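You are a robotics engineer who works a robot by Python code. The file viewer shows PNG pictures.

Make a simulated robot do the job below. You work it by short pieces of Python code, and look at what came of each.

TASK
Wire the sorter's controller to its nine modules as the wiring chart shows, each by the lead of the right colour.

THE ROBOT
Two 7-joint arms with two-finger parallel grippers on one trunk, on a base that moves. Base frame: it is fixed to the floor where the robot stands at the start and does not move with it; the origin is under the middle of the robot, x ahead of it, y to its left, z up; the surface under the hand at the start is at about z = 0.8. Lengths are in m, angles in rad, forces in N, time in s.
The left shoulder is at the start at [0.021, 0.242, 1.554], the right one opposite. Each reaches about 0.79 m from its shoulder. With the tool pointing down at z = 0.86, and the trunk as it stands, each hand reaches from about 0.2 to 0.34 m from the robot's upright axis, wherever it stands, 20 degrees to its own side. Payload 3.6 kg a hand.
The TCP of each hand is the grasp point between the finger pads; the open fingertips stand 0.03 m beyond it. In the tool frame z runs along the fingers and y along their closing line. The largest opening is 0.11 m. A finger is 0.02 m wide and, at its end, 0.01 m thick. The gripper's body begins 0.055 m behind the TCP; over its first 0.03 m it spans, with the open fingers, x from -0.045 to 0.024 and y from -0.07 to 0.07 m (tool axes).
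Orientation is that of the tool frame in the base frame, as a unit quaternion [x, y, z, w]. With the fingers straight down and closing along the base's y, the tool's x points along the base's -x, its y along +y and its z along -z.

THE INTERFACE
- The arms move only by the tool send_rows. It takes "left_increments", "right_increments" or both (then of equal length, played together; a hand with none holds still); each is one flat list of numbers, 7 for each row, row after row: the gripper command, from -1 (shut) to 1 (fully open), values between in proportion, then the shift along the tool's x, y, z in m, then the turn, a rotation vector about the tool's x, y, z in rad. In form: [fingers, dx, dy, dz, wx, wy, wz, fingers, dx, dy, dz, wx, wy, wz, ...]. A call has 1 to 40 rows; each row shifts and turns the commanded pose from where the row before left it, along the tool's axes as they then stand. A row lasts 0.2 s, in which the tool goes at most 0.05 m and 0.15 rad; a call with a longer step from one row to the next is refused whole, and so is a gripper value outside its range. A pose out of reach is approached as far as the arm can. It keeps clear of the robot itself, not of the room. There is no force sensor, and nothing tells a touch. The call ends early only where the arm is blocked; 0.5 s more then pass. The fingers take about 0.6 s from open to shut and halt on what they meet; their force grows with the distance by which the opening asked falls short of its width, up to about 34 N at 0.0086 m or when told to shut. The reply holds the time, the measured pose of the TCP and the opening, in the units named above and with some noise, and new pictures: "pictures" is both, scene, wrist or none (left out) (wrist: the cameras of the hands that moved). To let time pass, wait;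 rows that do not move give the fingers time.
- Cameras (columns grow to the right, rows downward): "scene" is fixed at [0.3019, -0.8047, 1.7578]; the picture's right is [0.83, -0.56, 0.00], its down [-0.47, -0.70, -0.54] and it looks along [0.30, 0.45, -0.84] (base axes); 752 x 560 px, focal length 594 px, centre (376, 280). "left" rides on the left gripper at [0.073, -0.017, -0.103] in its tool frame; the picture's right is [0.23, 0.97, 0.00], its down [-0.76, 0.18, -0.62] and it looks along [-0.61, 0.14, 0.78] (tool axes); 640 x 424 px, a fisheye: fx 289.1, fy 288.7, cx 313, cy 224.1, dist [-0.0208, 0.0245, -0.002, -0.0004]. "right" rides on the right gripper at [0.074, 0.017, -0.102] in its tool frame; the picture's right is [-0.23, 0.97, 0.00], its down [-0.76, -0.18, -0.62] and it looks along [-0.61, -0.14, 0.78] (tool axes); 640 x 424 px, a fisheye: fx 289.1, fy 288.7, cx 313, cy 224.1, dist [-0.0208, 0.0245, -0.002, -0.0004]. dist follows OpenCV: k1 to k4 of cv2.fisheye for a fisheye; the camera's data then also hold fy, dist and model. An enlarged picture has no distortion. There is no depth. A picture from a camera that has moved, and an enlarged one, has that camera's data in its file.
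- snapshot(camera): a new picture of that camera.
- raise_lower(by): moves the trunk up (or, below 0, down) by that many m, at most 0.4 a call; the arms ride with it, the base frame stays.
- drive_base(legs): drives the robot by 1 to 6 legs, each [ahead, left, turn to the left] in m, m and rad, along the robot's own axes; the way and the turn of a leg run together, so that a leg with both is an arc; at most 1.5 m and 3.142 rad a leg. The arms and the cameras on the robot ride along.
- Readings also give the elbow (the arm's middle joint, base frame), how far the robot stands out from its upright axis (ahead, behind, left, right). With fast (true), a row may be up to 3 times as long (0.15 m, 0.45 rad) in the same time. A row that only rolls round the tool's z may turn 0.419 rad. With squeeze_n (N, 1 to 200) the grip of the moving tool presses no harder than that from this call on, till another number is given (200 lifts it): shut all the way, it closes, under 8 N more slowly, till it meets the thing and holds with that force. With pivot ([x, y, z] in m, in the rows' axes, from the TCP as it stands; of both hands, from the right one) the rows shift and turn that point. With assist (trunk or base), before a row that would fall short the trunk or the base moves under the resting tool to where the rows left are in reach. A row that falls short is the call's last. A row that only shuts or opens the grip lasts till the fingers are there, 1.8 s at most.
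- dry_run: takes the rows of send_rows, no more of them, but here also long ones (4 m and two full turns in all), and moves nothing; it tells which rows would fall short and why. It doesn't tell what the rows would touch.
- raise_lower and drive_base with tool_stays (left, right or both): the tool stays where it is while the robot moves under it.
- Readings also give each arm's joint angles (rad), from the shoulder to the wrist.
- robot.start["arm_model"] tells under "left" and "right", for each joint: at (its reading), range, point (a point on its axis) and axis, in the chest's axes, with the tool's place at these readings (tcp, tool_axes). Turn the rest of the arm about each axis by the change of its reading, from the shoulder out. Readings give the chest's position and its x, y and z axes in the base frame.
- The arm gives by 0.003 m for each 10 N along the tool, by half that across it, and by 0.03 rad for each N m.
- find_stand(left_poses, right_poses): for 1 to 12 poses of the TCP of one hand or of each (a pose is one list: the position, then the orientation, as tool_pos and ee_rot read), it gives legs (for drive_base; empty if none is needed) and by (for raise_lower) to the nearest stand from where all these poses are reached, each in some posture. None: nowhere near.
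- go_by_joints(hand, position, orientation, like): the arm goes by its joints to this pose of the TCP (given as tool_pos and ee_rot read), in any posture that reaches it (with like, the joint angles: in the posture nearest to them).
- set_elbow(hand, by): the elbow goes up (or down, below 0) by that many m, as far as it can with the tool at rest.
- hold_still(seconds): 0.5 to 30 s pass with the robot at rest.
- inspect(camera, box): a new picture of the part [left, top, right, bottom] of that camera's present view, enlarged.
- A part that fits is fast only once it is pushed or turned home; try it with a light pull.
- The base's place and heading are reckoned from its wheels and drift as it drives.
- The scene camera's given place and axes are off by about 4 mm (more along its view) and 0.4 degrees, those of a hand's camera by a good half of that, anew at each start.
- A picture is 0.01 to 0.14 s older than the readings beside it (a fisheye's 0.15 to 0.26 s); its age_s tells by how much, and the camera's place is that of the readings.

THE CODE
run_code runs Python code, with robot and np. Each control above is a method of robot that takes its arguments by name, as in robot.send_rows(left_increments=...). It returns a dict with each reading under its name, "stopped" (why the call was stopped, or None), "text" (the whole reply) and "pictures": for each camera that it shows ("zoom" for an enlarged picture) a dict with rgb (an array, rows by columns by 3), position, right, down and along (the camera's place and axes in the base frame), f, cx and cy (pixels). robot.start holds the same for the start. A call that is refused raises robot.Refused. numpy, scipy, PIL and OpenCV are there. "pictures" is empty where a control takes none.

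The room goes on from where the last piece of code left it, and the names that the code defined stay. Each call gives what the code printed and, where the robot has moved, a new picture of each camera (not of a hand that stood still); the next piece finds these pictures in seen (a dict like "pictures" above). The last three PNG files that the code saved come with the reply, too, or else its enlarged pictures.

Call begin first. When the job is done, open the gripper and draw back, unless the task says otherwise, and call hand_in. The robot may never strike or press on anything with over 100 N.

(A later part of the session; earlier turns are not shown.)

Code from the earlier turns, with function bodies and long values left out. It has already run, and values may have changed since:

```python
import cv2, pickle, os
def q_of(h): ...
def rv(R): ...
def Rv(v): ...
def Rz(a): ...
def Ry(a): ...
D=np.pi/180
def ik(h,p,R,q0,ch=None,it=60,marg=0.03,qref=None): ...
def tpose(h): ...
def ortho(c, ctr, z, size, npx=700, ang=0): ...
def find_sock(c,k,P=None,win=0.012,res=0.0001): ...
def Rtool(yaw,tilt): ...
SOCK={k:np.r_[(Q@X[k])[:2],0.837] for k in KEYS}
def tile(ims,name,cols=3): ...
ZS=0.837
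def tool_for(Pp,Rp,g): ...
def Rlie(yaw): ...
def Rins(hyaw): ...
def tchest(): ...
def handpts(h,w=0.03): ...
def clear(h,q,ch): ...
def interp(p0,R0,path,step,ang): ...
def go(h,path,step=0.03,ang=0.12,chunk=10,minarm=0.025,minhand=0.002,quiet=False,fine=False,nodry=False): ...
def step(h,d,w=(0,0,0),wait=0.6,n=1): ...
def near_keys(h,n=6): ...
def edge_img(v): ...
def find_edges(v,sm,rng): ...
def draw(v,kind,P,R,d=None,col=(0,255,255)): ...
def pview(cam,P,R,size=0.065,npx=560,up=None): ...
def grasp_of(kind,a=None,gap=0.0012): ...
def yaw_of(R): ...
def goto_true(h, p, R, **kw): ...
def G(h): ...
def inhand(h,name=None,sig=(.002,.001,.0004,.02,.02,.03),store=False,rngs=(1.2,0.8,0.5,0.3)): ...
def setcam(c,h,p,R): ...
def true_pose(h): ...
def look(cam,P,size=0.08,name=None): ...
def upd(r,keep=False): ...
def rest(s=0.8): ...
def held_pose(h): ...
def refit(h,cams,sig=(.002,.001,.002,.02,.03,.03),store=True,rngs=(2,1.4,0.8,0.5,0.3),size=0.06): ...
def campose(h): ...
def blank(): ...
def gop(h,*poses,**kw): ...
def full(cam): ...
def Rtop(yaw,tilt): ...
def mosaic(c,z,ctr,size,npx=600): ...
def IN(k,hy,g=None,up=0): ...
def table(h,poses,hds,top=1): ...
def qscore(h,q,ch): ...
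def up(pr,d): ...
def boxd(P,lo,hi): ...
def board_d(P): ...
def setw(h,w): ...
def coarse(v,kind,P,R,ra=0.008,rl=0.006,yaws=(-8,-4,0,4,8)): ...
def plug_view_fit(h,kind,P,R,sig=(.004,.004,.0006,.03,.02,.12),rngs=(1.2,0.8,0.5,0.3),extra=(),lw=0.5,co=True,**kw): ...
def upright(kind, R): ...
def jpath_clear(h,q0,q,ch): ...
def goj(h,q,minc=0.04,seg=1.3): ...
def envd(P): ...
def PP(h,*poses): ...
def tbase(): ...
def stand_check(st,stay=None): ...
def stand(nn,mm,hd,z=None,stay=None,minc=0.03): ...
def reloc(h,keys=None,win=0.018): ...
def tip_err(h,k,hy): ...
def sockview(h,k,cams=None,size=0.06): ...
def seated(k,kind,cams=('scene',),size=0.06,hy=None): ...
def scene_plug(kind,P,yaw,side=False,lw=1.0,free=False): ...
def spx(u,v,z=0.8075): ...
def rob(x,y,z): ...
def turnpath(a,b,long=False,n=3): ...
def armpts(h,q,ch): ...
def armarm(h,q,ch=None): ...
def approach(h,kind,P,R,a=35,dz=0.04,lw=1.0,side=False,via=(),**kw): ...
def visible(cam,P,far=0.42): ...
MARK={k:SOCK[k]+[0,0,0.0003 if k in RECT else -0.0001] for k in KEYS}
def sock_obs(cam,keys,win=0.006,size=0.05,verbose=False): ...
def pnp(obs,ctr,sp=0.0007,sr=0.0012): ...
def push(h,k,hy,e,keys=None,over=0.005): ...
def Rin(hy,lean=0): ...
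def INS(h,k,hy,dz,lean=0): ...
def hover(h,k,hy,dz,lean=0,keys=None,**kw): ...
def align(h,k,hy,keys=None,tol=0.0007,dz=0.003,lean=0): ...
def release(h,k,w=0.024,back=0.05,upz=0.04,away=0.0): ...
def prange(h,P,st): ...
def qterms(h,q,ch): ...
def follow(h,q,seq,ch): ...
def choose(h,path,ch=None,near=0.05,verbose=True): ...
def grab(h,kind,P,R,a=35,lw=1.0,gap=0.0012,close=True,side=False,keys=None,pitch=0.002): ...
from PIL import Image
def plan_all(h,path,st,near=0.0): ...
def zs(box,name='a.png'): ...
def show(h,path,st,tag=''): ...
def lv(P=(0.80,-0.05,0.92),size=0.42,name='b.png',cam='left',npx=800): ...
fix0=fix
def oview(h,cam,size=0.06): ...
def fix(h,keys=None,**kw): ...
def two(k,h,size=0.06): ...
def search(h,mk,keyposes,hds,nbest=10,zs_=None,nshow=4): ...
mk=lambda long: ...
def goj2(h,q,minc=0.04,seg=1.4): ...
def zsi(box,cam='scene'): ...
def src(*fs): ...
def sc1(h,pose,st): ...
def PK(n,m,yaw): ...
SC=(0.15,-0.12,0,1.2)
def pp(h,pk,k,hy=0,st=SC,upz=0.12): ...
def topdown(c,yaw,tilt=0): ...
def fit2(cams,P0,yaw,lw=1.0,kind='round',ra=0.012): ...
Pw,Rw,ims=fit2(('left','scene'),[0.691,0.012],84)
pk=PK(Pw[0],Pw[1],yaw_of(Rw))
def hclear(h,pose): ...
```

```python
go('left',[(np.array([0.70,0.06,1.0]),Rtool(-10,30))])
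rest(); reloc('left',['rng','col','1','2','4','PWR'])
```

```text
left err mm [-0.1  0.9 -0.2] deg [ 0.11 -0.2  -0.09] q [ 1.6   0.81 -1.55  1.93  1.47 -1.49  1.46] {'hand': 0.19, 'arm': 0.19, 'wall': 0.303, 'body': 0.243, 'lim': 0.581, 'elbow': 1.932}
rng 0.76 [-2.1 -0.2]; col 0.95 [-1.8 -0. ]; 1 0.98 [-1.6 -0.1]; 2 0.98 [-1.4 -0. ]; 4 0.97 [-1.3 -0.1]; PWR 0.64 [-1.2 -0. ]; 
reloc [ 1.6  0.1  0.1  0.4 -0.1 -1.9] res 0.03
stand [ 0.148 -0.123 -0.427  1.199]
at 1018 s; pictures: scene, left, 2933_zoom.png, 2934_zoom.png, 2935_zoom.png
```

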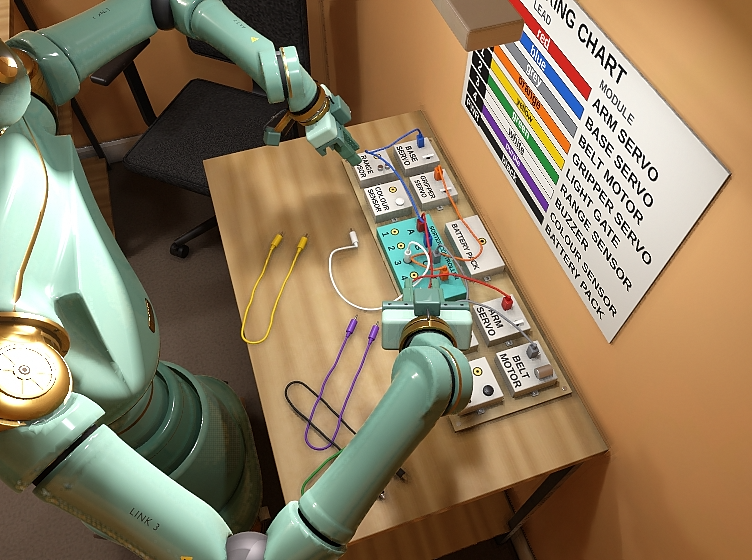

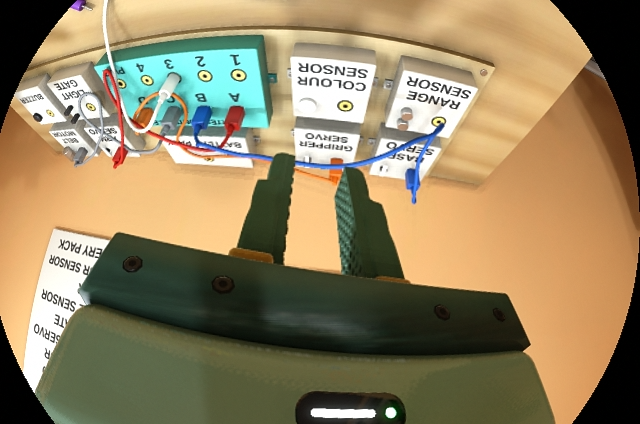

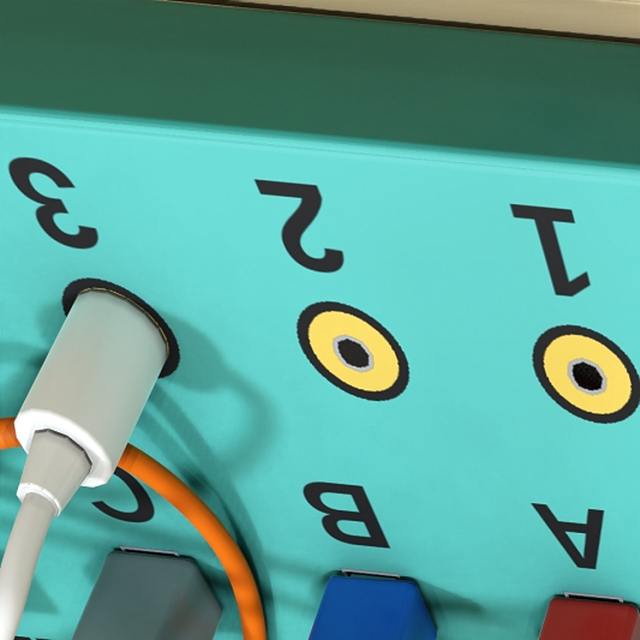

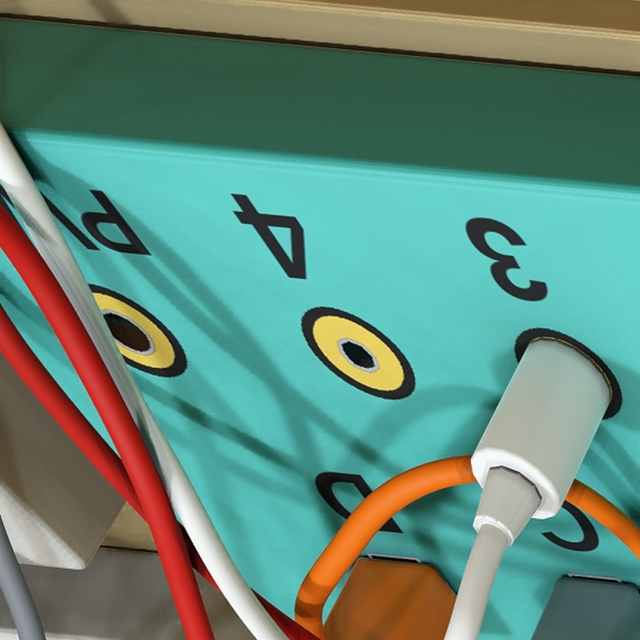

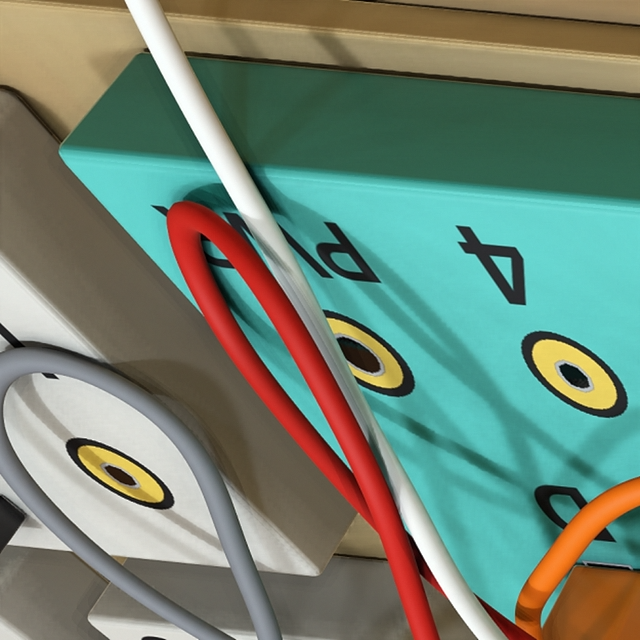

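```python
PARKL=(np.array([0.62,0.22,1.08]),Rtool(-30,35))
go('left',[PARKL],quiet=True)
g39=grasp_of('round',39*D)
def Rpl(yaw,pitch): return Rz(yaw*D)@Ry(pitch*D)   # plug heading yaw, nose down by pitch
def TP(g,*ps): return [tool_for(np.array(p[:3],float),Rpl(p[3],p[4]),g) for p in ps]
wp=[(Pw[0],Pw[1],0.8064,87,0),(0.68,0.0,0.90,87,0),(0.72,-0.06,1.05,110,35),(0.82,-0.14,1.16,140,70),(0.89,-0.28,1.08,170,90),(0.88,-0.355,0.96,180,90),(0.797,-0.355,0.92,180,90),(0.797,-0.355,0.837,180,90)]
o=show('right',TP(g39,*wp),tuple(tbase()))
for x in o[:6]: print(x[1],np.round(x[2],2),np.round(x[3],2))
print([hclear('right',p)[:2] for p in TP(g39,*wp)])
```

```text
(np.float64(0.14833496494126255), np.float64(-0.12293692519955286), np.float64(-0.4268787939290271), np.float64(1.1988))  34
    (-1, 'fail', 0.3) [ 1.55 -0.1  -2.41  0.88  0.17  0.58 -2.  ] [ 2.01 -0.37 -2.54  0.24 -0.98  1.94 -2.18]
    (-1, 'fail', 0.2) [ 1.55 -0.1  -2.41  0.88 -2.67 -0.58  1.44] [ 2.13 -0.16 -2.54  0.96 -2.83 -1.14  2.03]
(-1, 'fail', 0.3) [ 1.55 -0.1  -2.41  0.88  0.17  0.58 -2.  ] [ 2.01 -0.37 -2.54  0.24 -0.98  1.94 -2.18]
(-1, 'fail', 0.3) [ 1.52 -0.06 -2.29  0.88 -0.05  0.57 -1.88] [ 2.01 -0.37 -2.54  0.24 -0.98  1.94 -2.18]
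(-1, 'fail', 0.3) [ 1.47 -0.03 -2.17  0.88 -0.27  0.57 -1.76] [ 2.01 -0.37 -2.54  0.24 -0.98  1.94 -2.18]
(-1, 'fail', 0.3) [ 1.43 -0.   -2.06  0.88 -0.5   0.59 -1.65] [ 2.01 -0.37 -2.54  0.24 -0.98  1.94 -2.18]
(-1, 'fail', 0.3) [ 1.38  0.02 -1.94  0.88 -0.71  0.62 -1.55] [ 1.98 -0.37 -2.35  0.19 -1.2   1.99 -2.2 ]
(-1, 'fail', 0.3) [ 1.33  0.04 -1.81  0.88 -0.92  0.66 -1.47] [ 1.97 -0.37 -2.29  0.19 -1.27  2.   -2.2 ]
[(0.0091, 1), (0.0698, 1), (0.1542, 3), (0.0628, 3), (0.0872, 2), (0.101, 2), (0.1387, 1), (0.0622, 1)]
at 1020 s; pictures: scene, left
```

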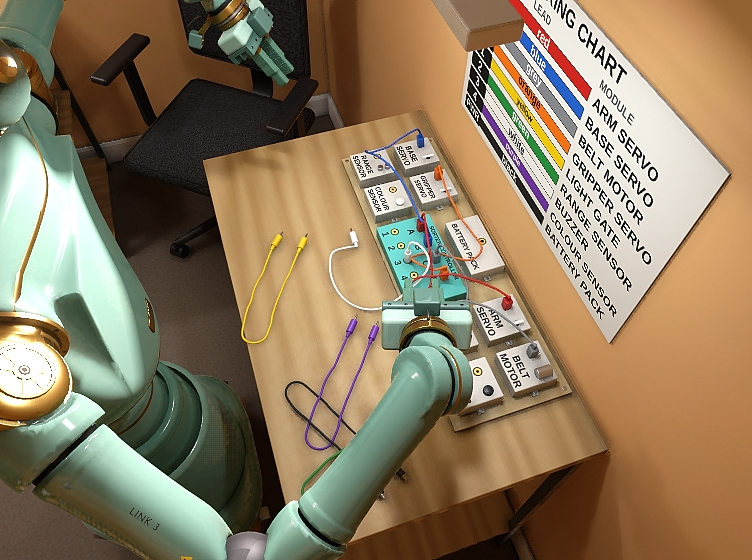

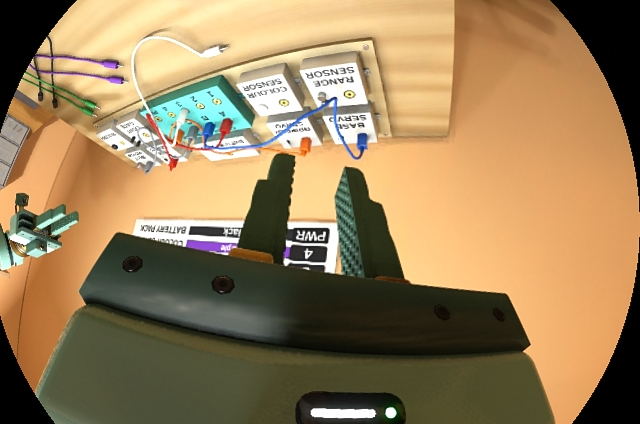

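```python
def SL_(R0,R1,t,long=False):
    w=rv(R0.T@R1); a=np.linalg.norm(w)
    if long: w=w*(a-2*np.pi)/a
    return R0@Rv(w*t)
def WP(g,R0,R1,wp,long=False): return [tool_for(np.array(p[:3],float),SL_(R0,R1,p[3],long),g) for p in wp]
def best(h,path,st=None,n=4):
    o=plan_all(h,path,st or tuple(tbase()))
    for x in o[:n]: print('  ',x[1],np.round(x[2],2),np.round(x[3],2))
    return o
wp=[(Pw[0],Pw[1],0.8064,0),(0.68,0.0,0.90,0),(0.69,-0.08,1.0,0.4),(0.75,-0.16,1.10,0.85),(0.86,-0.26,1.06,1),(0.87,-0.345,0.96,1),(0.797,-0.355,0.92,1),(0.797,-0.355,0.837,1)]
for hy in (0,-20,20):
    print(hy); o=best('right',WP(g39,Rlie(87),Rins(hy),wp))
```

```text
0
   (1.14, 'arm', 0.0) [ 1.28  0.05 -1.69  0.88  2.4  -0.71  2.09] [ 1.65  0.62 -2.08  1.5   0.97 -0.85  1.66]
   (1.13, 'arm', 0.0) [ 1.22  0.05 -1.57  0.88  2.26 -0.76  2.16] [ 1.54  0.66 -1.91  1.5   0.97 -0.93  1.57]
   (1.13, 'arm', 0.0) [ 1.17  0.05 -1.45  0.88  2.13 -0.83  2.21] [ 1.44  0.68 -1.74  1.5   0.96 -1.01  1.49]
   (1.13, 'arm', 0.0) [ 1.12  0.04 -1.33  0.88  2.01 -0.89  2.25] [ 1.34  0.69 -1.58  1.5   0.95 -1.07  1.43]
-20
   (1.13, 'arm', 0.0) [ 1.22  0.05 -1.57  0.88  2.26 -0.76  2.16] [ 1.67  0.47 -2.12  1.43  1.11 -1.14  2.08]
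   (1.1, 'lim', 0.19) [ 1.17  0.05 -1.45  0.88  2.13 -0.83  2.21] [ 1.57  0.52 -1.95  1.43  1.07 -1.23  2.02]
   (0.94, 'lim', 0.19) [ 1.12  0.04 -1.33  0.88  2.01 -0.89  2.25] [ 1.48  0.55 -1.8   1.43  1.03 -1.31  1.96]
   (0.83, 'lim', 0.19) [ 1.07  0.02 -1.21  0.88  1.91 -0.96  2.28] [ 1.38  0.56 -1.65  1.43  1.   -1.37  1.91]
20
   (1.14, 'arm', 0.0) [ 1.28  0.05 -1.69  0.88  2.4  -0.71  2.09] [ 1.5   0.75 -1.83  1.45  1.16 -0.65  0.88]
   (1.13, 'arm', 0.0) [ 1.22  0.05 -1.57  0.88  2.26 -0.76  2.16] [ 1.39  0.76 -1.66  1.45  1.16 -0.73  0.81]
   (1.13, 'arm', 0.0) [ 1.17  0.05 -1.45  0.88  2.13 -0.83  2.21] [ 1.28  0.76 -1.49  1.45  1.15 -0.81  0.76]
   (1.13, 'arm', 0.0) [ 1.12  0.04 -1.33  0.88  2.01 -0.89  2.25] [ 1.18  0.75 -1.33  1.45  1.14 -0.89  0.71]
at 1020 s; pictures: none, as the robot has not moved
```

```python
pk=tool_for(np.r_[Pw[:2],0.8064],Rlie(87),g39)
q,ok=ik('right',*up(pk,0.14),np.array([1.22,0.05,-1.57,0.88,2.26,-0.76,2.16]),tchest()); print(ok,q)
setw('right',0.026)
goj2('right',q)
Pw,Rw,ims=approach('right','round',Pw,Rw,a=39,lw=1.0)
tile(ims,'a.png')
```

```text
True [ 1.5399  0.203  -1.6742  1.2796  2.2195 -0.7341  2.5666]
right by joints [ 1.51  0.2  -1.63  1.28  2.17 -0.76  2.6 ] off 0.05 {'hand': 0.108, 'arm': 0.182, 'wall': 0.227, 'body': 0.168, 'lim': 0.401, 'elbow': 1.279}
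right err mm [ 1.  -0.5  1.6] deg [-0.16  0.14 -0.01] q [ 1.3   0.13 -1.6   1.07  2.17 -0.73  2.35] {'hand': 0.026, 'arm': 0.098, 'wall': 0.227, 'body': 0.151, 'lim': 0.532, 'elbow': 1.073}
fix right ['1', 'col'] [-0.2  1.1 -0.3  0.2  0.1 -0.5] res 0.02
plug [0.6903 0.0161 0.807 ] yaw 87.1 pitch -0.3 roll 0.2 res 0.049
at 1028 s; pictures: scene, right, a.png
```

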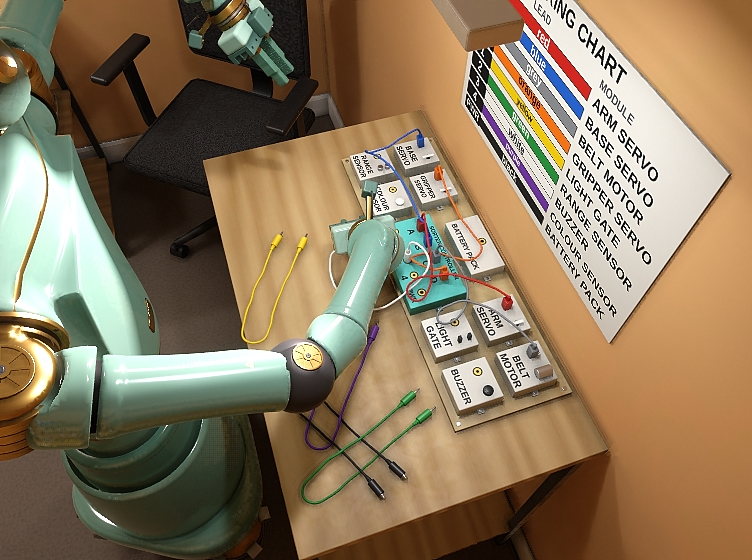

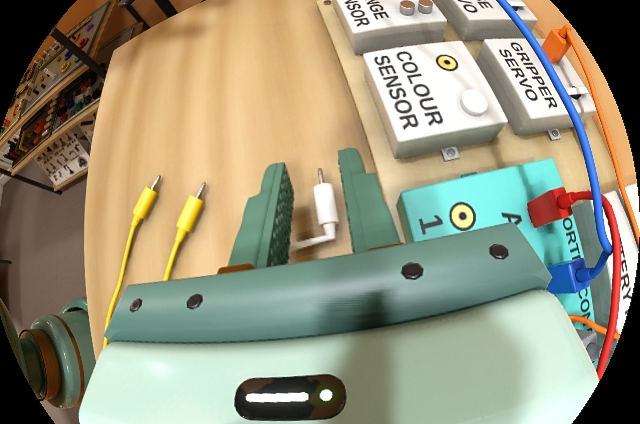

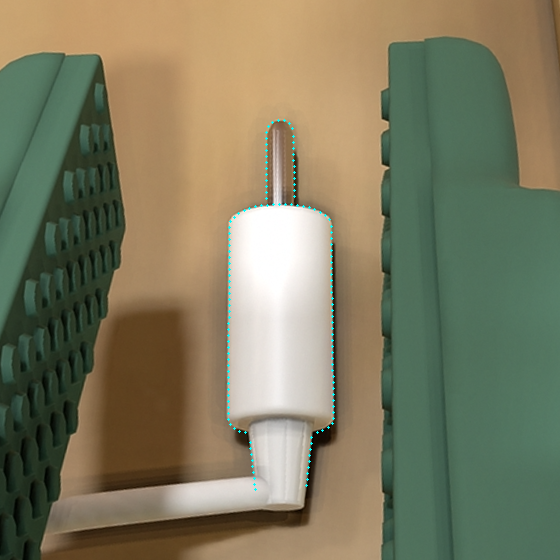

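```python
out=grab('right','round',Pw,Rw,a=39,lw=1.0,gap=0.0009)
print(type(out))
step('right',[0,0,0.05],n=4); fix('right')
ims=refit('right',['right'],sig=(0.001,0.001,0.001,0.001,0.03,0.03),store=False)
tile(ims,'a.png')
```

```text
fix right ['1', 'col'] [ 0.2  1.2  0.   0.3 -0.1 -0.9] res 0.02
plug [0.6904 0.0163 0.8066] yaw 87.0 pitch -0.0 roll -0.0 res 0.049
right err mm [-0.5  2.1  1.5] deg [-0.11  0.11  0.49] q [ 1.2   0.08 -1.55  0.94  2.19 -0.76  2.21] {'hand': 0.01, 'arm': 0.07, 'wall': 0.228, 'body': 0.138, 'lim': 0.481, 'elbow': 0.939}
fix right ['1', 'col'] [ 0.2  1.5  0.2 -0.5  0.1  1.3] res 0.02
off target mm [ 0.4 -0.9 -0.1]
fix right ['1', 'col'] [ 0.   2.1 -1.4 -0.7  0.4  0.7] res 0.01
plug [0.6899 0.0164 0.8066] yaw 87.1 pitch -0.0 roll -0.0 res 0.018
width 0.0114 in tool [ 0.0037 -0.0004  0.0384] nominal [0.0038 0.     0.0383] axis [0.6311 0.0045 0.7757] nominal [0.6293 0.     0.7771]
<class 'list'>
fix right ['1', 'col'] [ 0.6  1.2  1.1  0.3 -0.3  0.3] res 0.01
refit: shift mm [ 0.16  0.12 -0.21] turn deg [ 0.   0.2 -0.1] res 0.023 in tool [ 0.0036 -0.0005  0.0386]
at 1035 s; pictures: scene, right, a.png
```

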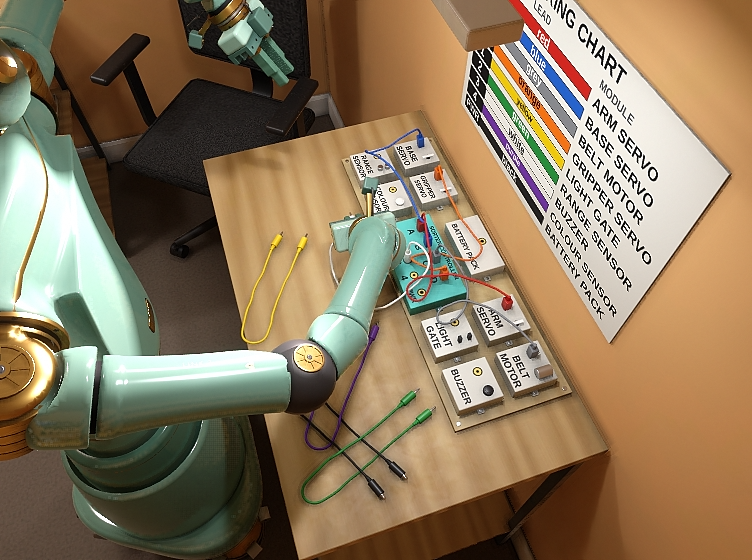

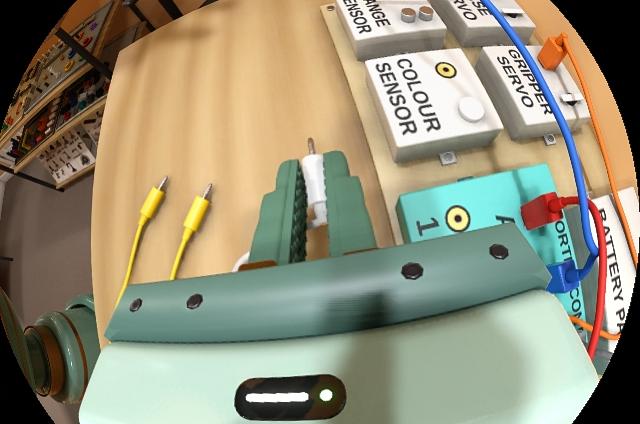

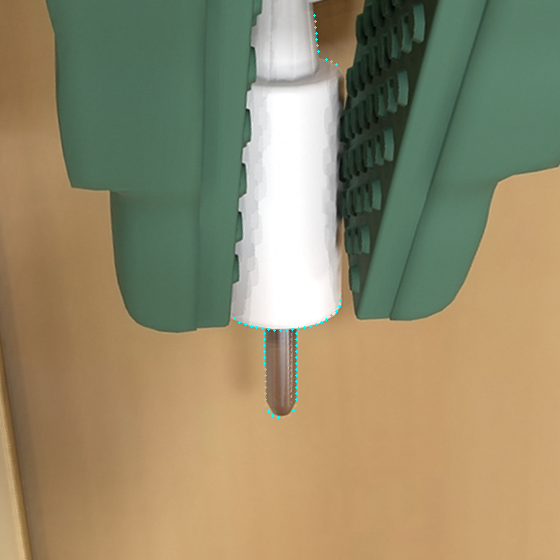

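```python
R0=held_pose('right')[1]
path=WP(G('right'),R0,Rins(0),[(0.68,0.0,0.92,0),(0.68,-0.07,1.03,0.4),(0.73,-0.13,1.14,0.85),(0.76,-0.15,1.16,1)])
print(follow('right',q_of('right'),interp(*tpose('right'),path,.04,.15),tchest()))
go('right',path); rest()
lv((0.76,-0.13,1.0),0.5,'b.png','left')
```

```text
((1.23, 'lim', 0.11), array([ 2.1444,  0.2398, -1.697 ,  1.5106,  1.834 , -1.6479,  1.7986]))
right err mm [-2.9 -1.4 -0.9] deg [-0.32 -0.38 -0.32] q [ 2.19  0.24 -1.74  1.54  1.85 -1.62  1.81] {'hand': 0.103, 'arm': 0.103, 'wall': 0.293, 'body': 0.18, 'lim': 0.645, 'elbow': 1.538}
at 1042 s; pictures: scene, right, b.png
```

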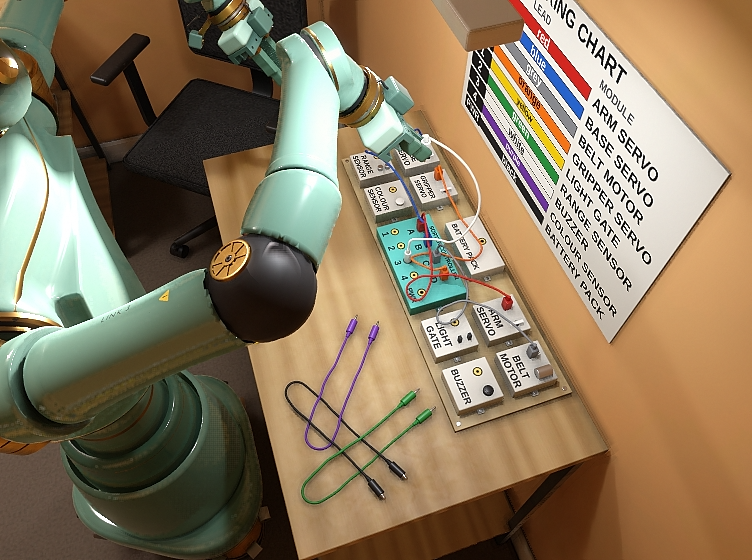

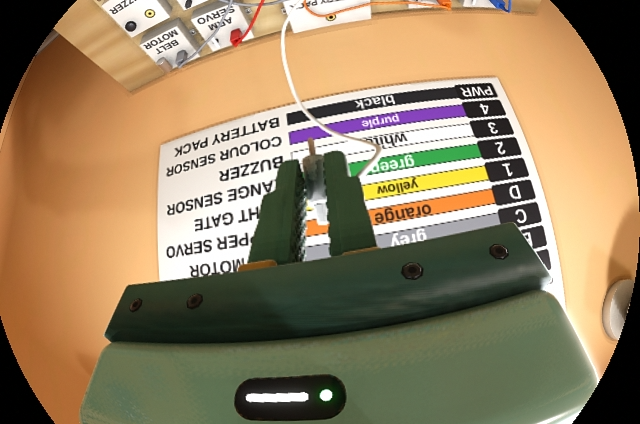

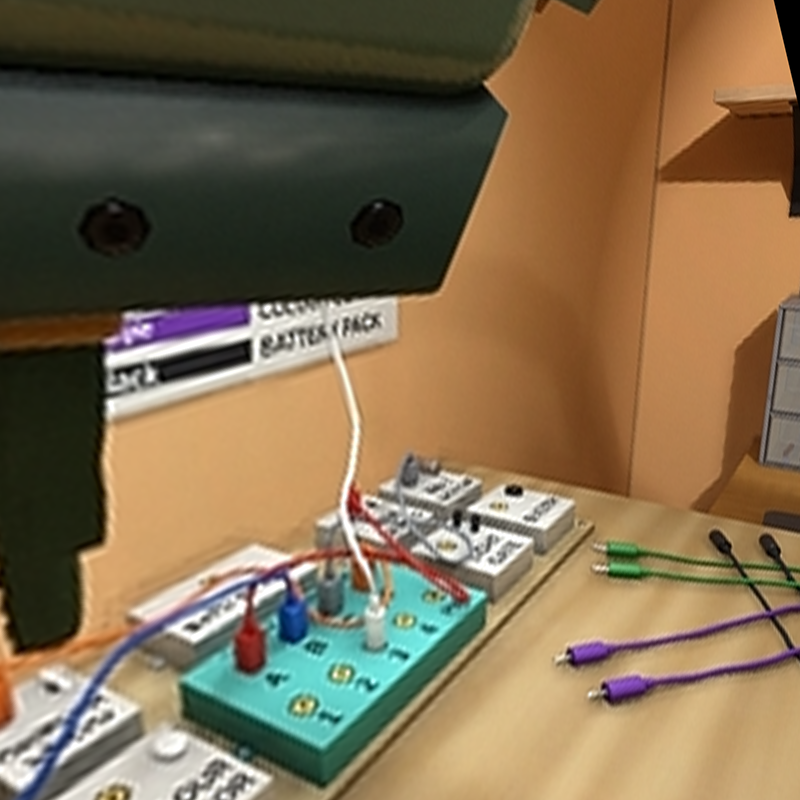

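```python
path=WP(G('right'),Rins(0),Rins(0),[(0.85,-0.29,1.06,1),(0.85,-0.36,0.96,1),(0.797,-0.355,0.90,1)])
print(follow('right',q_of('right'),interp(*tpose('right'),path,.04,.15),tchest()))
go('right',path); rest()
fix('right',['buz','light','PWR','4'])
ims=refit('right',['right'],sig=(0.001,0.001,0.001,0.001,0.03,0.03),store=False)
zs([380,200,600,420],'a.png')
```

```text
((2.03, 'arm', 0.0), array([ 1.644 ,  0.7379, -1.8465,  1.6455,  1.1064, -1.0861,  1.543 ]))
right err mm [ 0.5  0.2 -1.3] deg [ 0.29 -0.15  0.27] q [ 1.62  0.73 -1.84  1.63  1.09 -1.08  1.54] {'hand': 0.119, 'arm': 0.202, 'wall': 0.252, 'body': 0.236, 'lim': 0.728, 'elbow': 1.632}
fix right ['buz'] [ 0.3  2.   0.2  0.3 -0.1  0.1] res 0.01
refit: shift mm [ 0.16  0.03 -0.34] turn deg [-0.   0.1 -0.1] res 0.015 in tool [ 0.0035 -0.0004  0.0387]
at 1046 s; pictures: scene, right, a.png
```

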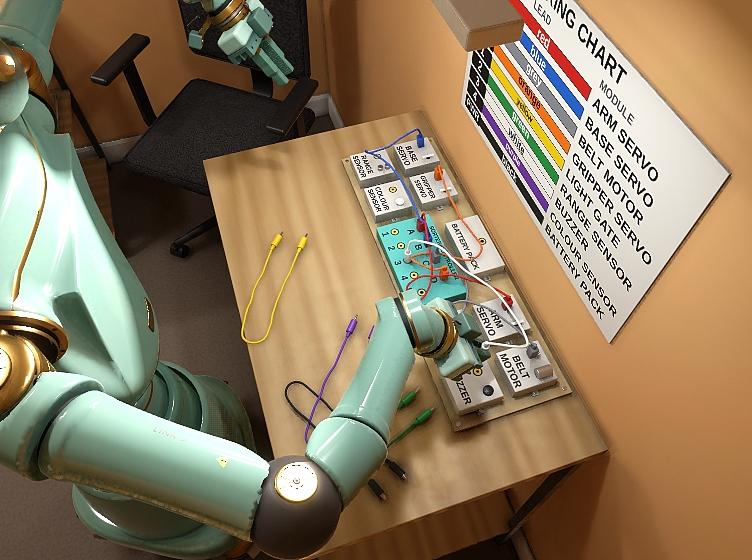

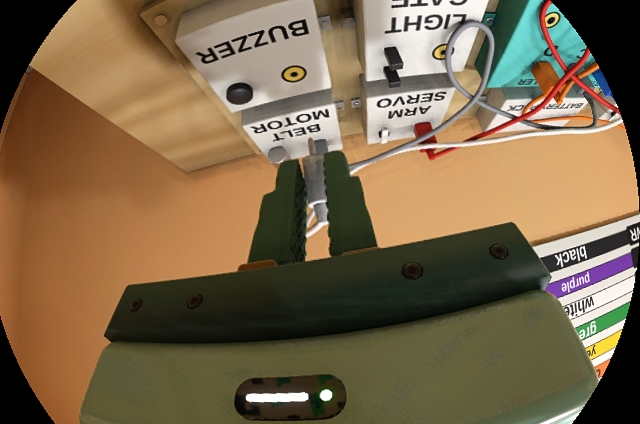

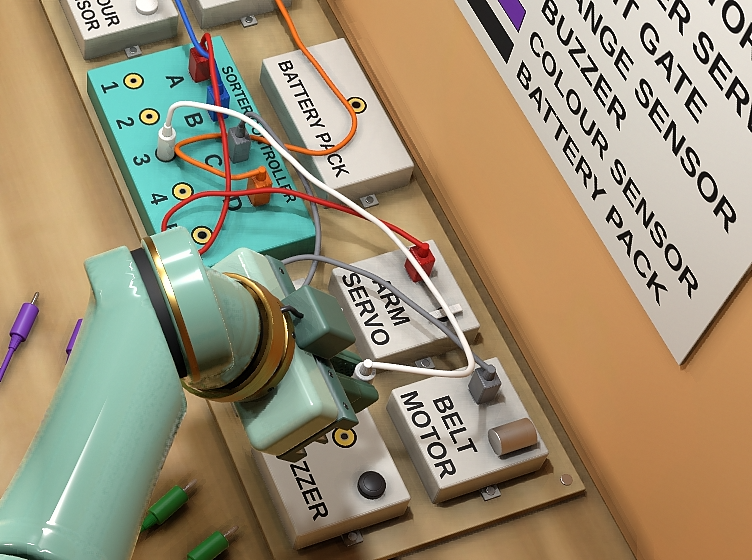

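```python
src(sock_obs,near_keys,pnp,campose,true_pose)
print(SOCK.keys())
e=hover('right','buz',0,0.010,keys=['buz','light'])
x=sock_obs('right',['buz','light'],verbose=True)
tile(sockview('right','buz',['right'],size=0.05),'a.png')
```

```text
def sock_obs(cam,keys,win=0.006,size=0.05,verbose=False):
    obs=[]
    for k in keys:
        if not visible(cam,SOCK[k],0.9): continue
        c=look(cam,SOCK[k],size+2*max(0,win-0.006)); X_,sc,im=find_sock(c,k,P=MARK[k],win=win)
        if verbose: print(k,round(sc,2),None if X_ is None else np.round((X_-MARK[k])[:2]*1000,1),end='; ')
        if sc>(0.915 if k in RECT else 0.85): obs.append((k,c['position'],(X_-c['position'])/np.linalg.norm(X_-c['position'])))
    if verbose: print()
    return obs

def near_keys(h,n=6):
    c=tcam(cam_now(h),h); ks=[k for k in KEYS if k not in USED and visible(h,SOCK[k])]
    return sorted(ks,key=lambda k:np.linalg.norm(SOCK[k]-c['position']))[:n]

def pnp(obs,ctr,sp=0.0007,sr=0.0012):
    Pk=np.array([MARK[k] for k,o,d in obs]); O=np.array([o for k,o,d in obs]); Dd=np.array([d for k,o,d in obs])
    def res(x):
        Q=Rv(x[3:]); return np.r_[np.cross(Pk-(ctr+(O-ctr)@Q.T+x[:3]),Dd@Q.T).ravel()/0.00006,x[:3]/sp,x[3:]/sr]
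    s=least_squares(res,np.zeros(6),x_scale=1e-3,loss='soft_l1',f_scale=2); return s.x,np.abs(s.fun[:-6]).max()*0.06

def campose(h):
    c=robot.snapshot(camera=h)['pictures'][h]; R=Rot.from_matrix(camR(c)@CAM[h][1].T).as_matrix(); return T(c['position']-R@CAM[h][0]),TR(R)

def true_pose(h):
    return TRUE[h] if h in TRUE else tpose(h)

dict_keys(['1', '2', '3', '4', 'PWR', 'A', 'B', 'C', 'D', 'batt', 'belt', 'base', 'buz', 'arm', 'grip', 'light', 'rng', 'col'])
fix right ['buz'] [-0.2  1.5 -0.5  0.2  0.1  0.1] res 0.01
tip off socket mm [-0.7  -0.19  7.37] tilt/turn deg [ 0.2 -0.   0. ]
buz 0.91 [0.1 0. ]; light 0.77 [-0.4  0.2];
at 1048 s; pictures: scene, right, a.png
```

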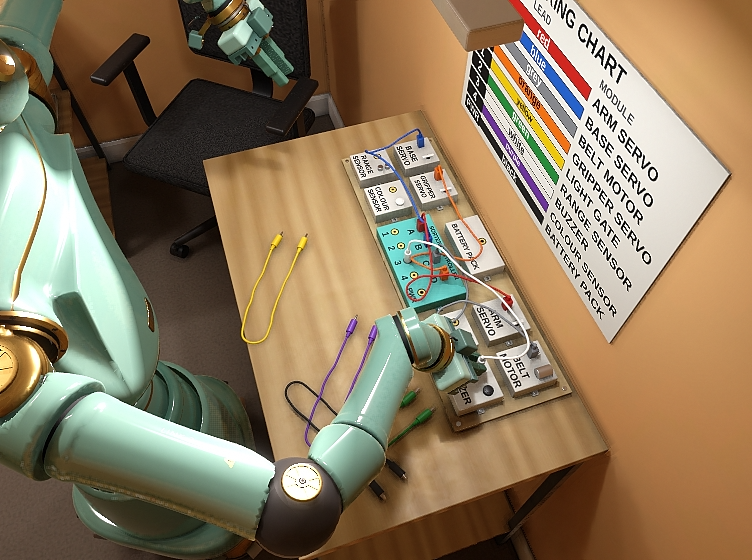

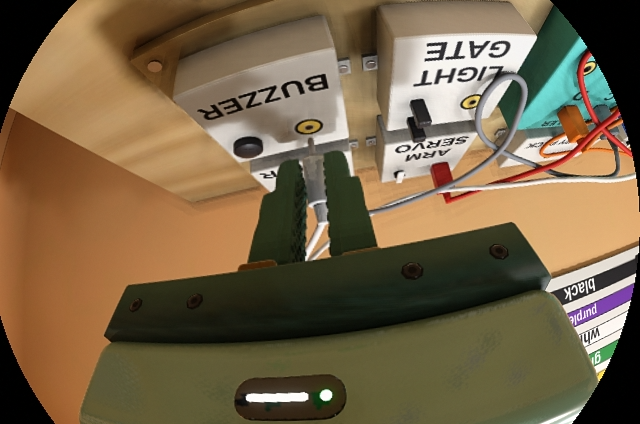

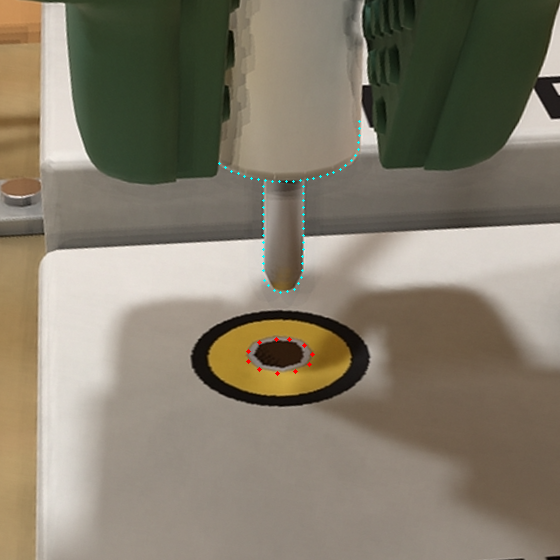

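```python
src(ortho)
LAB={}
_find_sock=find_sock
def _norm(im):
    g=im[...,1].astype(np.float32); b=cv2.GaussianBlur(cv2.morphologyEx(g,cv2.MORPH_CLOSE,cv2.getStructuringElement(cv2.MORPH_ELLIPSE,(35,35))),(0,0),3)
    return cv2.GaussianBlur(np.clip(g/(b+4),0,1),(0,0),1.5)
def find_sock(c,k,P=None,win=0.012,res=0.0001):
    if k not in LAB: return _find_sock(c,k,P,win,res)
    P=SOCK[k]; t=LAB[k]; npx=(t.shape[0]+int(2*win/res))|1
    im=ortho(c,P,P[2],npx*res,npx); s=cv2.matchTemplate(_norm(im),t,cv2.TM_CCOEFF_NORMED)
    i,j=np.unravel_index(s.argmax(),s.shape); sc=s[i,j]
    if not(0<i<s.shape[0]-1 and 0<j<s.shape[1]-1): return None,0,im
    di=0.5*(s[i-1,j]-s[i+1,j])/(s[i-1,j]-2*s[i,j]+s[i+1,j]); dj=0.5*(s[i,j-1]-s[i,j+1])/(s[i,j-1]-2*s[i,j]+s[i,j+1]); c0=(s.shape[0]-1)/2
    return P+np.array([-(i+di-c0)*res,-(j+dj-c0)*res,0]),float(sc),im
def learn(h,name,nm,size=0.018,res=0.0001):
    P=np.array([nm[0],nm[1],ZS]); c=look(h,P,0.05); n=int(size/res)|1; im=ortho(c,P,ZS,(n+60)*res,n+60)
    LAB[name]=_norm(im)[30:-30,30:-30].copy(); SOCK[name]=P; MARK[name]=P; return cv2.resize(im,(280,280))
c=look('right',[0.775,-0.32,ZS],0.24); im=ortho(c,np.array([0.78,-0.32,ZS]),ZS,0.2,1000); Image.fromarray(im).save('a.png')
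```

```text
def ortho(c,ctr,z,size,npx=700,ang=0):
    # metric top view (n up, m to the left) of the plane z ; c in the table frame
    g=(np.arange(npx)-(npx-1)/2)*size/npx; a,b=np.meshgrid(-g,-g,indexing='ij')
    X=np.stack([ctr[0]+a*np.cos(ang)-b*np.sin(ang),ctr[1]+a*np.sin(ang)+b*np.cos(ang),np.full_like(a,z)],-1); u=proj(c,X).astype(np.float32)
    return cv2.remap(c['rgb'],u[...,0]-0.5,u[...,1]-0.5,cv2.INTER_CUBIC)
at 1048 s; pictures: a.png
```

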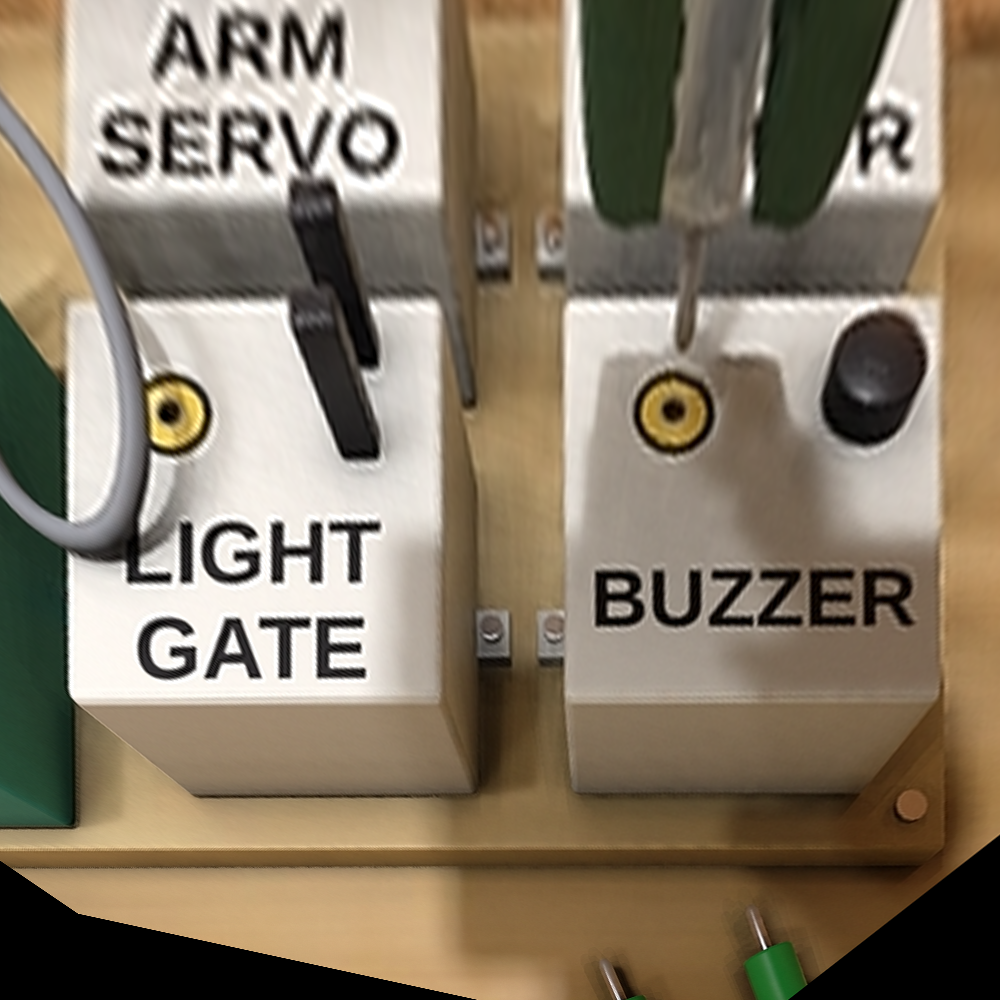

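```python
fix('right',['buz'])
ims=[learn('right',k,p) for k,p in dict(bu=(0.7604,-0.349),er=(0.7604,-0.3936),ga=(0.7504,-0.259),ht=(0.7696,-0.286)).items()]
KB=['buz','bu','er','ga','ht']
e=align('right','buz',0,KB,tol=0.0005)
tile(sockview('right','buz',['right','scene'],size=0.04),'a.png')
```

```text
fix right ['buz'] [-0.2  1.5 -0.5  0.2  0.1  0.1] res 0.01
fix right ['buz', 'bu', 'er', 'ga', 'ht'] [-0.4  0.7  1.9  0.3  0.   0.6] res 0.05
tip off socket mm [0.03 0.68 3.74] tilt/turn deg [-0.3  0.3  0. ]
fix right ['buz', 'bu', 'er', 'ga', 'ht'] [-0.3  1.6  0.5 -1.  -0.1  1. ] res 0.03
tip off socket mm [-0.38 -0.76  3.28] tilt/turn deg [ 0.1 -0.4  0. ]
fix right ['buz', 'bu', 'er', 'ga', 'ht'] [-0.7  1.7  0.1 -0.6 -0.2  0.8] res 0.03
tip off socket mm [-0.41  0.85  3.59] tilt/turn deg [0.2 0.2 0. ]
fix right ['buz', 'bu', 'er', 'ga', 'ht'] [ 0.2  0.  -0.2 -1.2 -0.5  0.5] res 0.04
tip off socket mm [-0.7   0.15  3.41] tilt/turn deg [-0.1  0.   0. ]
fix right ['bu', 'er', 'ga', 'ht'] [-0.8  1.2  0.  -1.4 -0.   1.3] res 0.03
tip off socket mm [ 1.03 -0.86  2.55] tilt/turn deg [-0.1  0.   0. ]
fix right ['buz', 'bu', 'er', 'ga', 'ht'] [-1.4  1.9  0.4  0.1  0.1  0.5] res 0.04
tip off socket mm [-0.19  0.07  3.24] tilt/turn deg [-0.2  0.1  0. ]
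at 1056 s; pictures: scene, right, a.png
```

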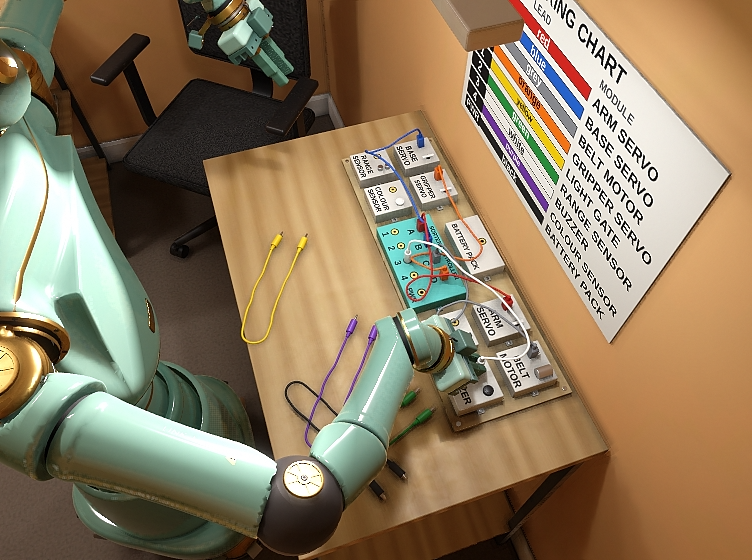

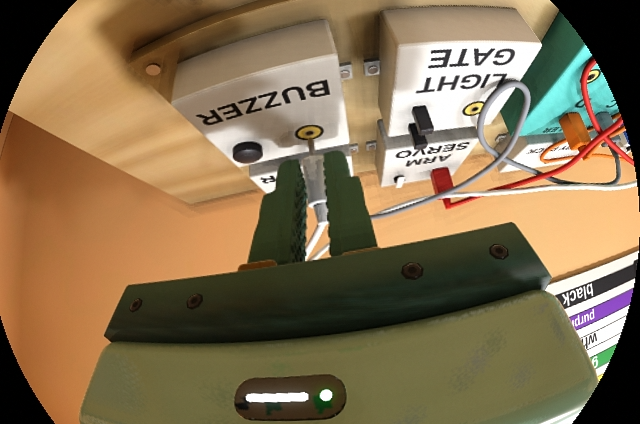

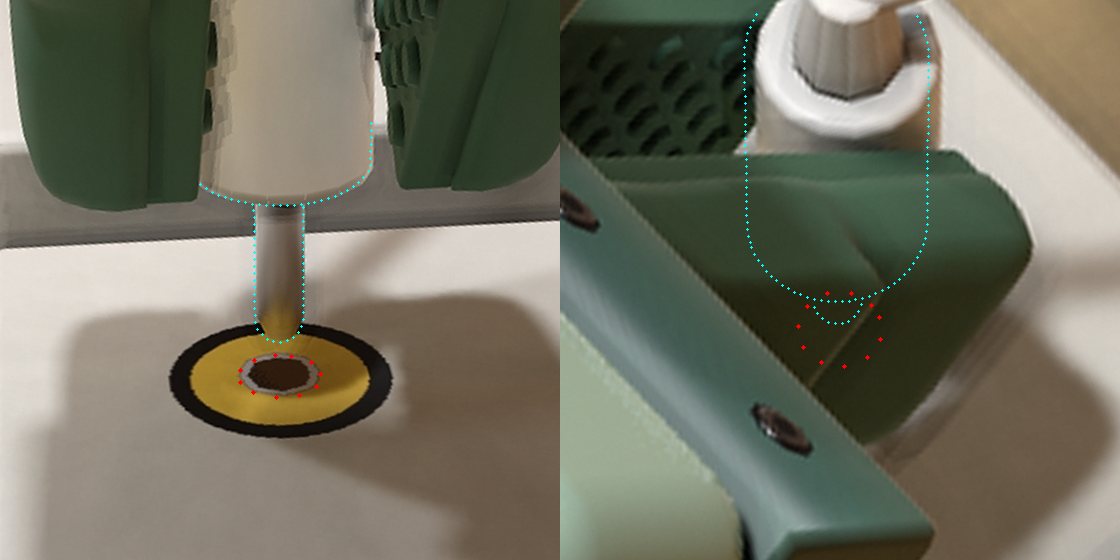

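```python
KB2=['bu','er','ga','ht']
e=push('right','buz',0,e,KB2)
tile(sockview('right','buz',['right','scene'],size=0.04),'a.png')
```

```text
fix right ['bu', 'er', 'ga', 'ht'] [-0.2  2.2 -0.2 -0.4 -0.1  0.4] res 0.02
  asked -4.5 tip off socket mm [-0.85  0.28 -3.6 ] tilt/turn deg [-0.2 -0.1  0. ]
fix right ['bu', 'er', 'ga', 'ht'] [ 0.6  1.7 -0.9  0.2 -0.1  0.4] res 0.03
  asked -13.7 tip off socket mm [-0.88  0.23 -9.02] tilt/turn deg [-0.3 -0.4  0. ]
fix right ['bu', 'er', 'ga', 'ht'] [ 0.8  1.7  0.6 -0.7 -0.3  0.8] res 0.04
  asked -18.7 tip off socket mm [ -0.84   0.21 -13.65] tilt/turn deg [-0.2 -0.4  0. ]
fix right ['bu', 'er', 'ga', 'ht'] [ 0.   2.4  0.  -1.6 -0.   1. ] res 0.02
  asked -11.7 tip off socket mm [ -0.88   0.22 -13.61] tilt/turn deg [-0.1  0.4  0. ]
  after light pull: moved 0.04 mm
at 1063 s; pictures: scene, right, a.png
```

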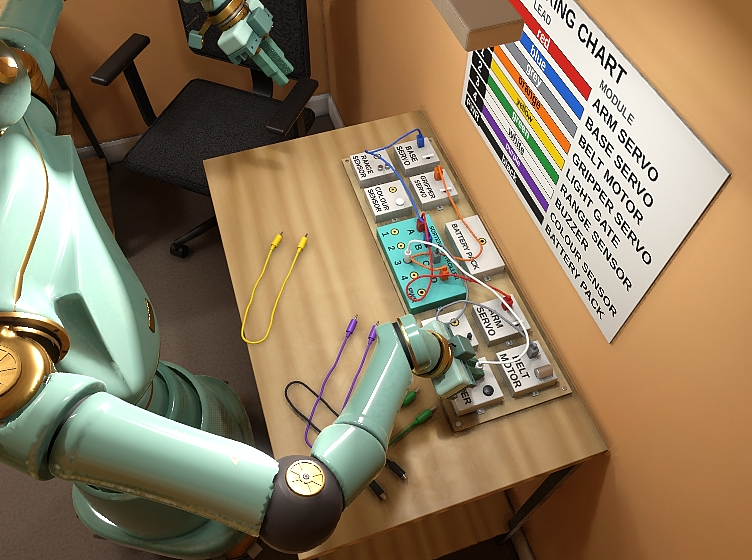

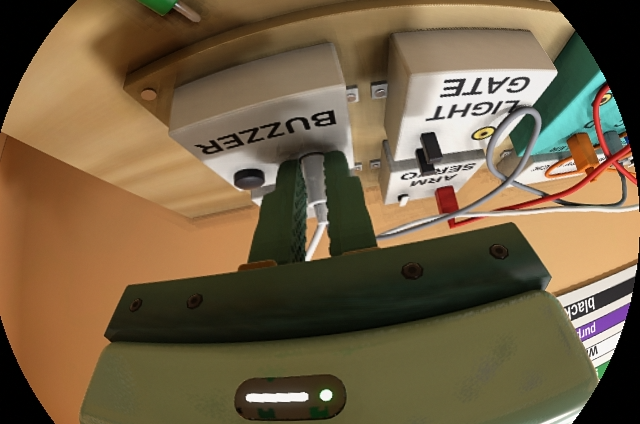

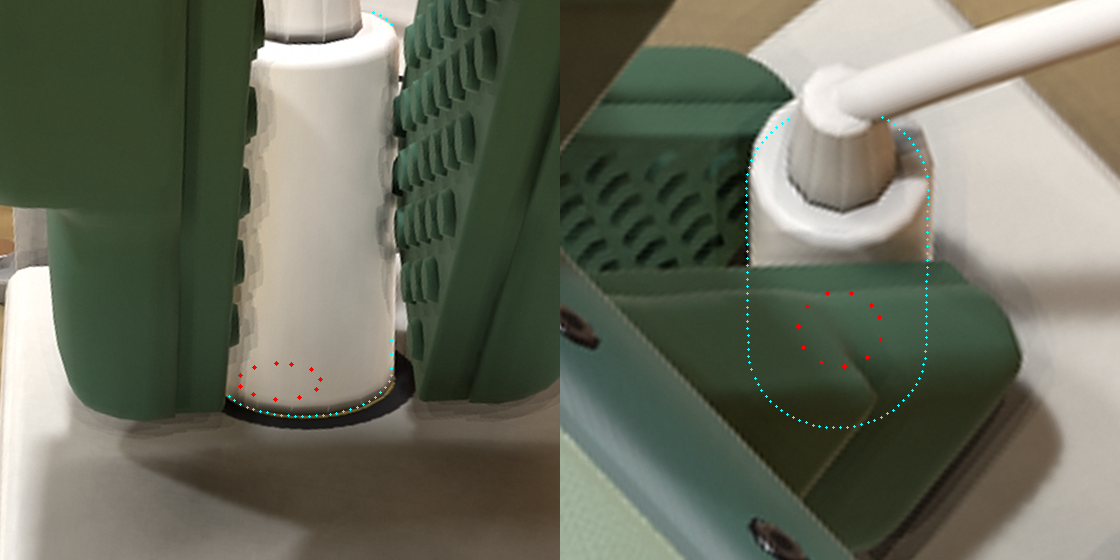

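```python
release('right','buz',w=0.020,back=0.06,upz=0.05)
go('right',[(np.array([0.72,-0.23,0.97]),Rtool(0,35))]); rest(); fix('right',['4','PWR','buz','light','2','bu','er','ga'])
lv((0.80,-0.2,0.85),0.2,'b.png','right')
zs([380,230,540,350],'a.png')
```

```text
width 0.0195 [ 0.7374 -0.3546  0.9634]
right err mm [ 0.5 -0.9 -1.1] deg [-0.34 -0.2  -0.05] q [ 1.73  0.5  -1.83  1.79  1.32 -1.44  1.9 ] {'hand': 0.166, 'arm': 0.258, 'wall': 0.297, 'body': 0.211, 'lim': 0.722, 'elbow': 1.791}
fix right ['4', 'PWR', '2', 'bu', 'er', 'ga'] [-0.4  0.5  0.3  0.1 -0.3 -2.8] res 0.3
at 1069 s; pictures: scene, right, b.png, a.png
```

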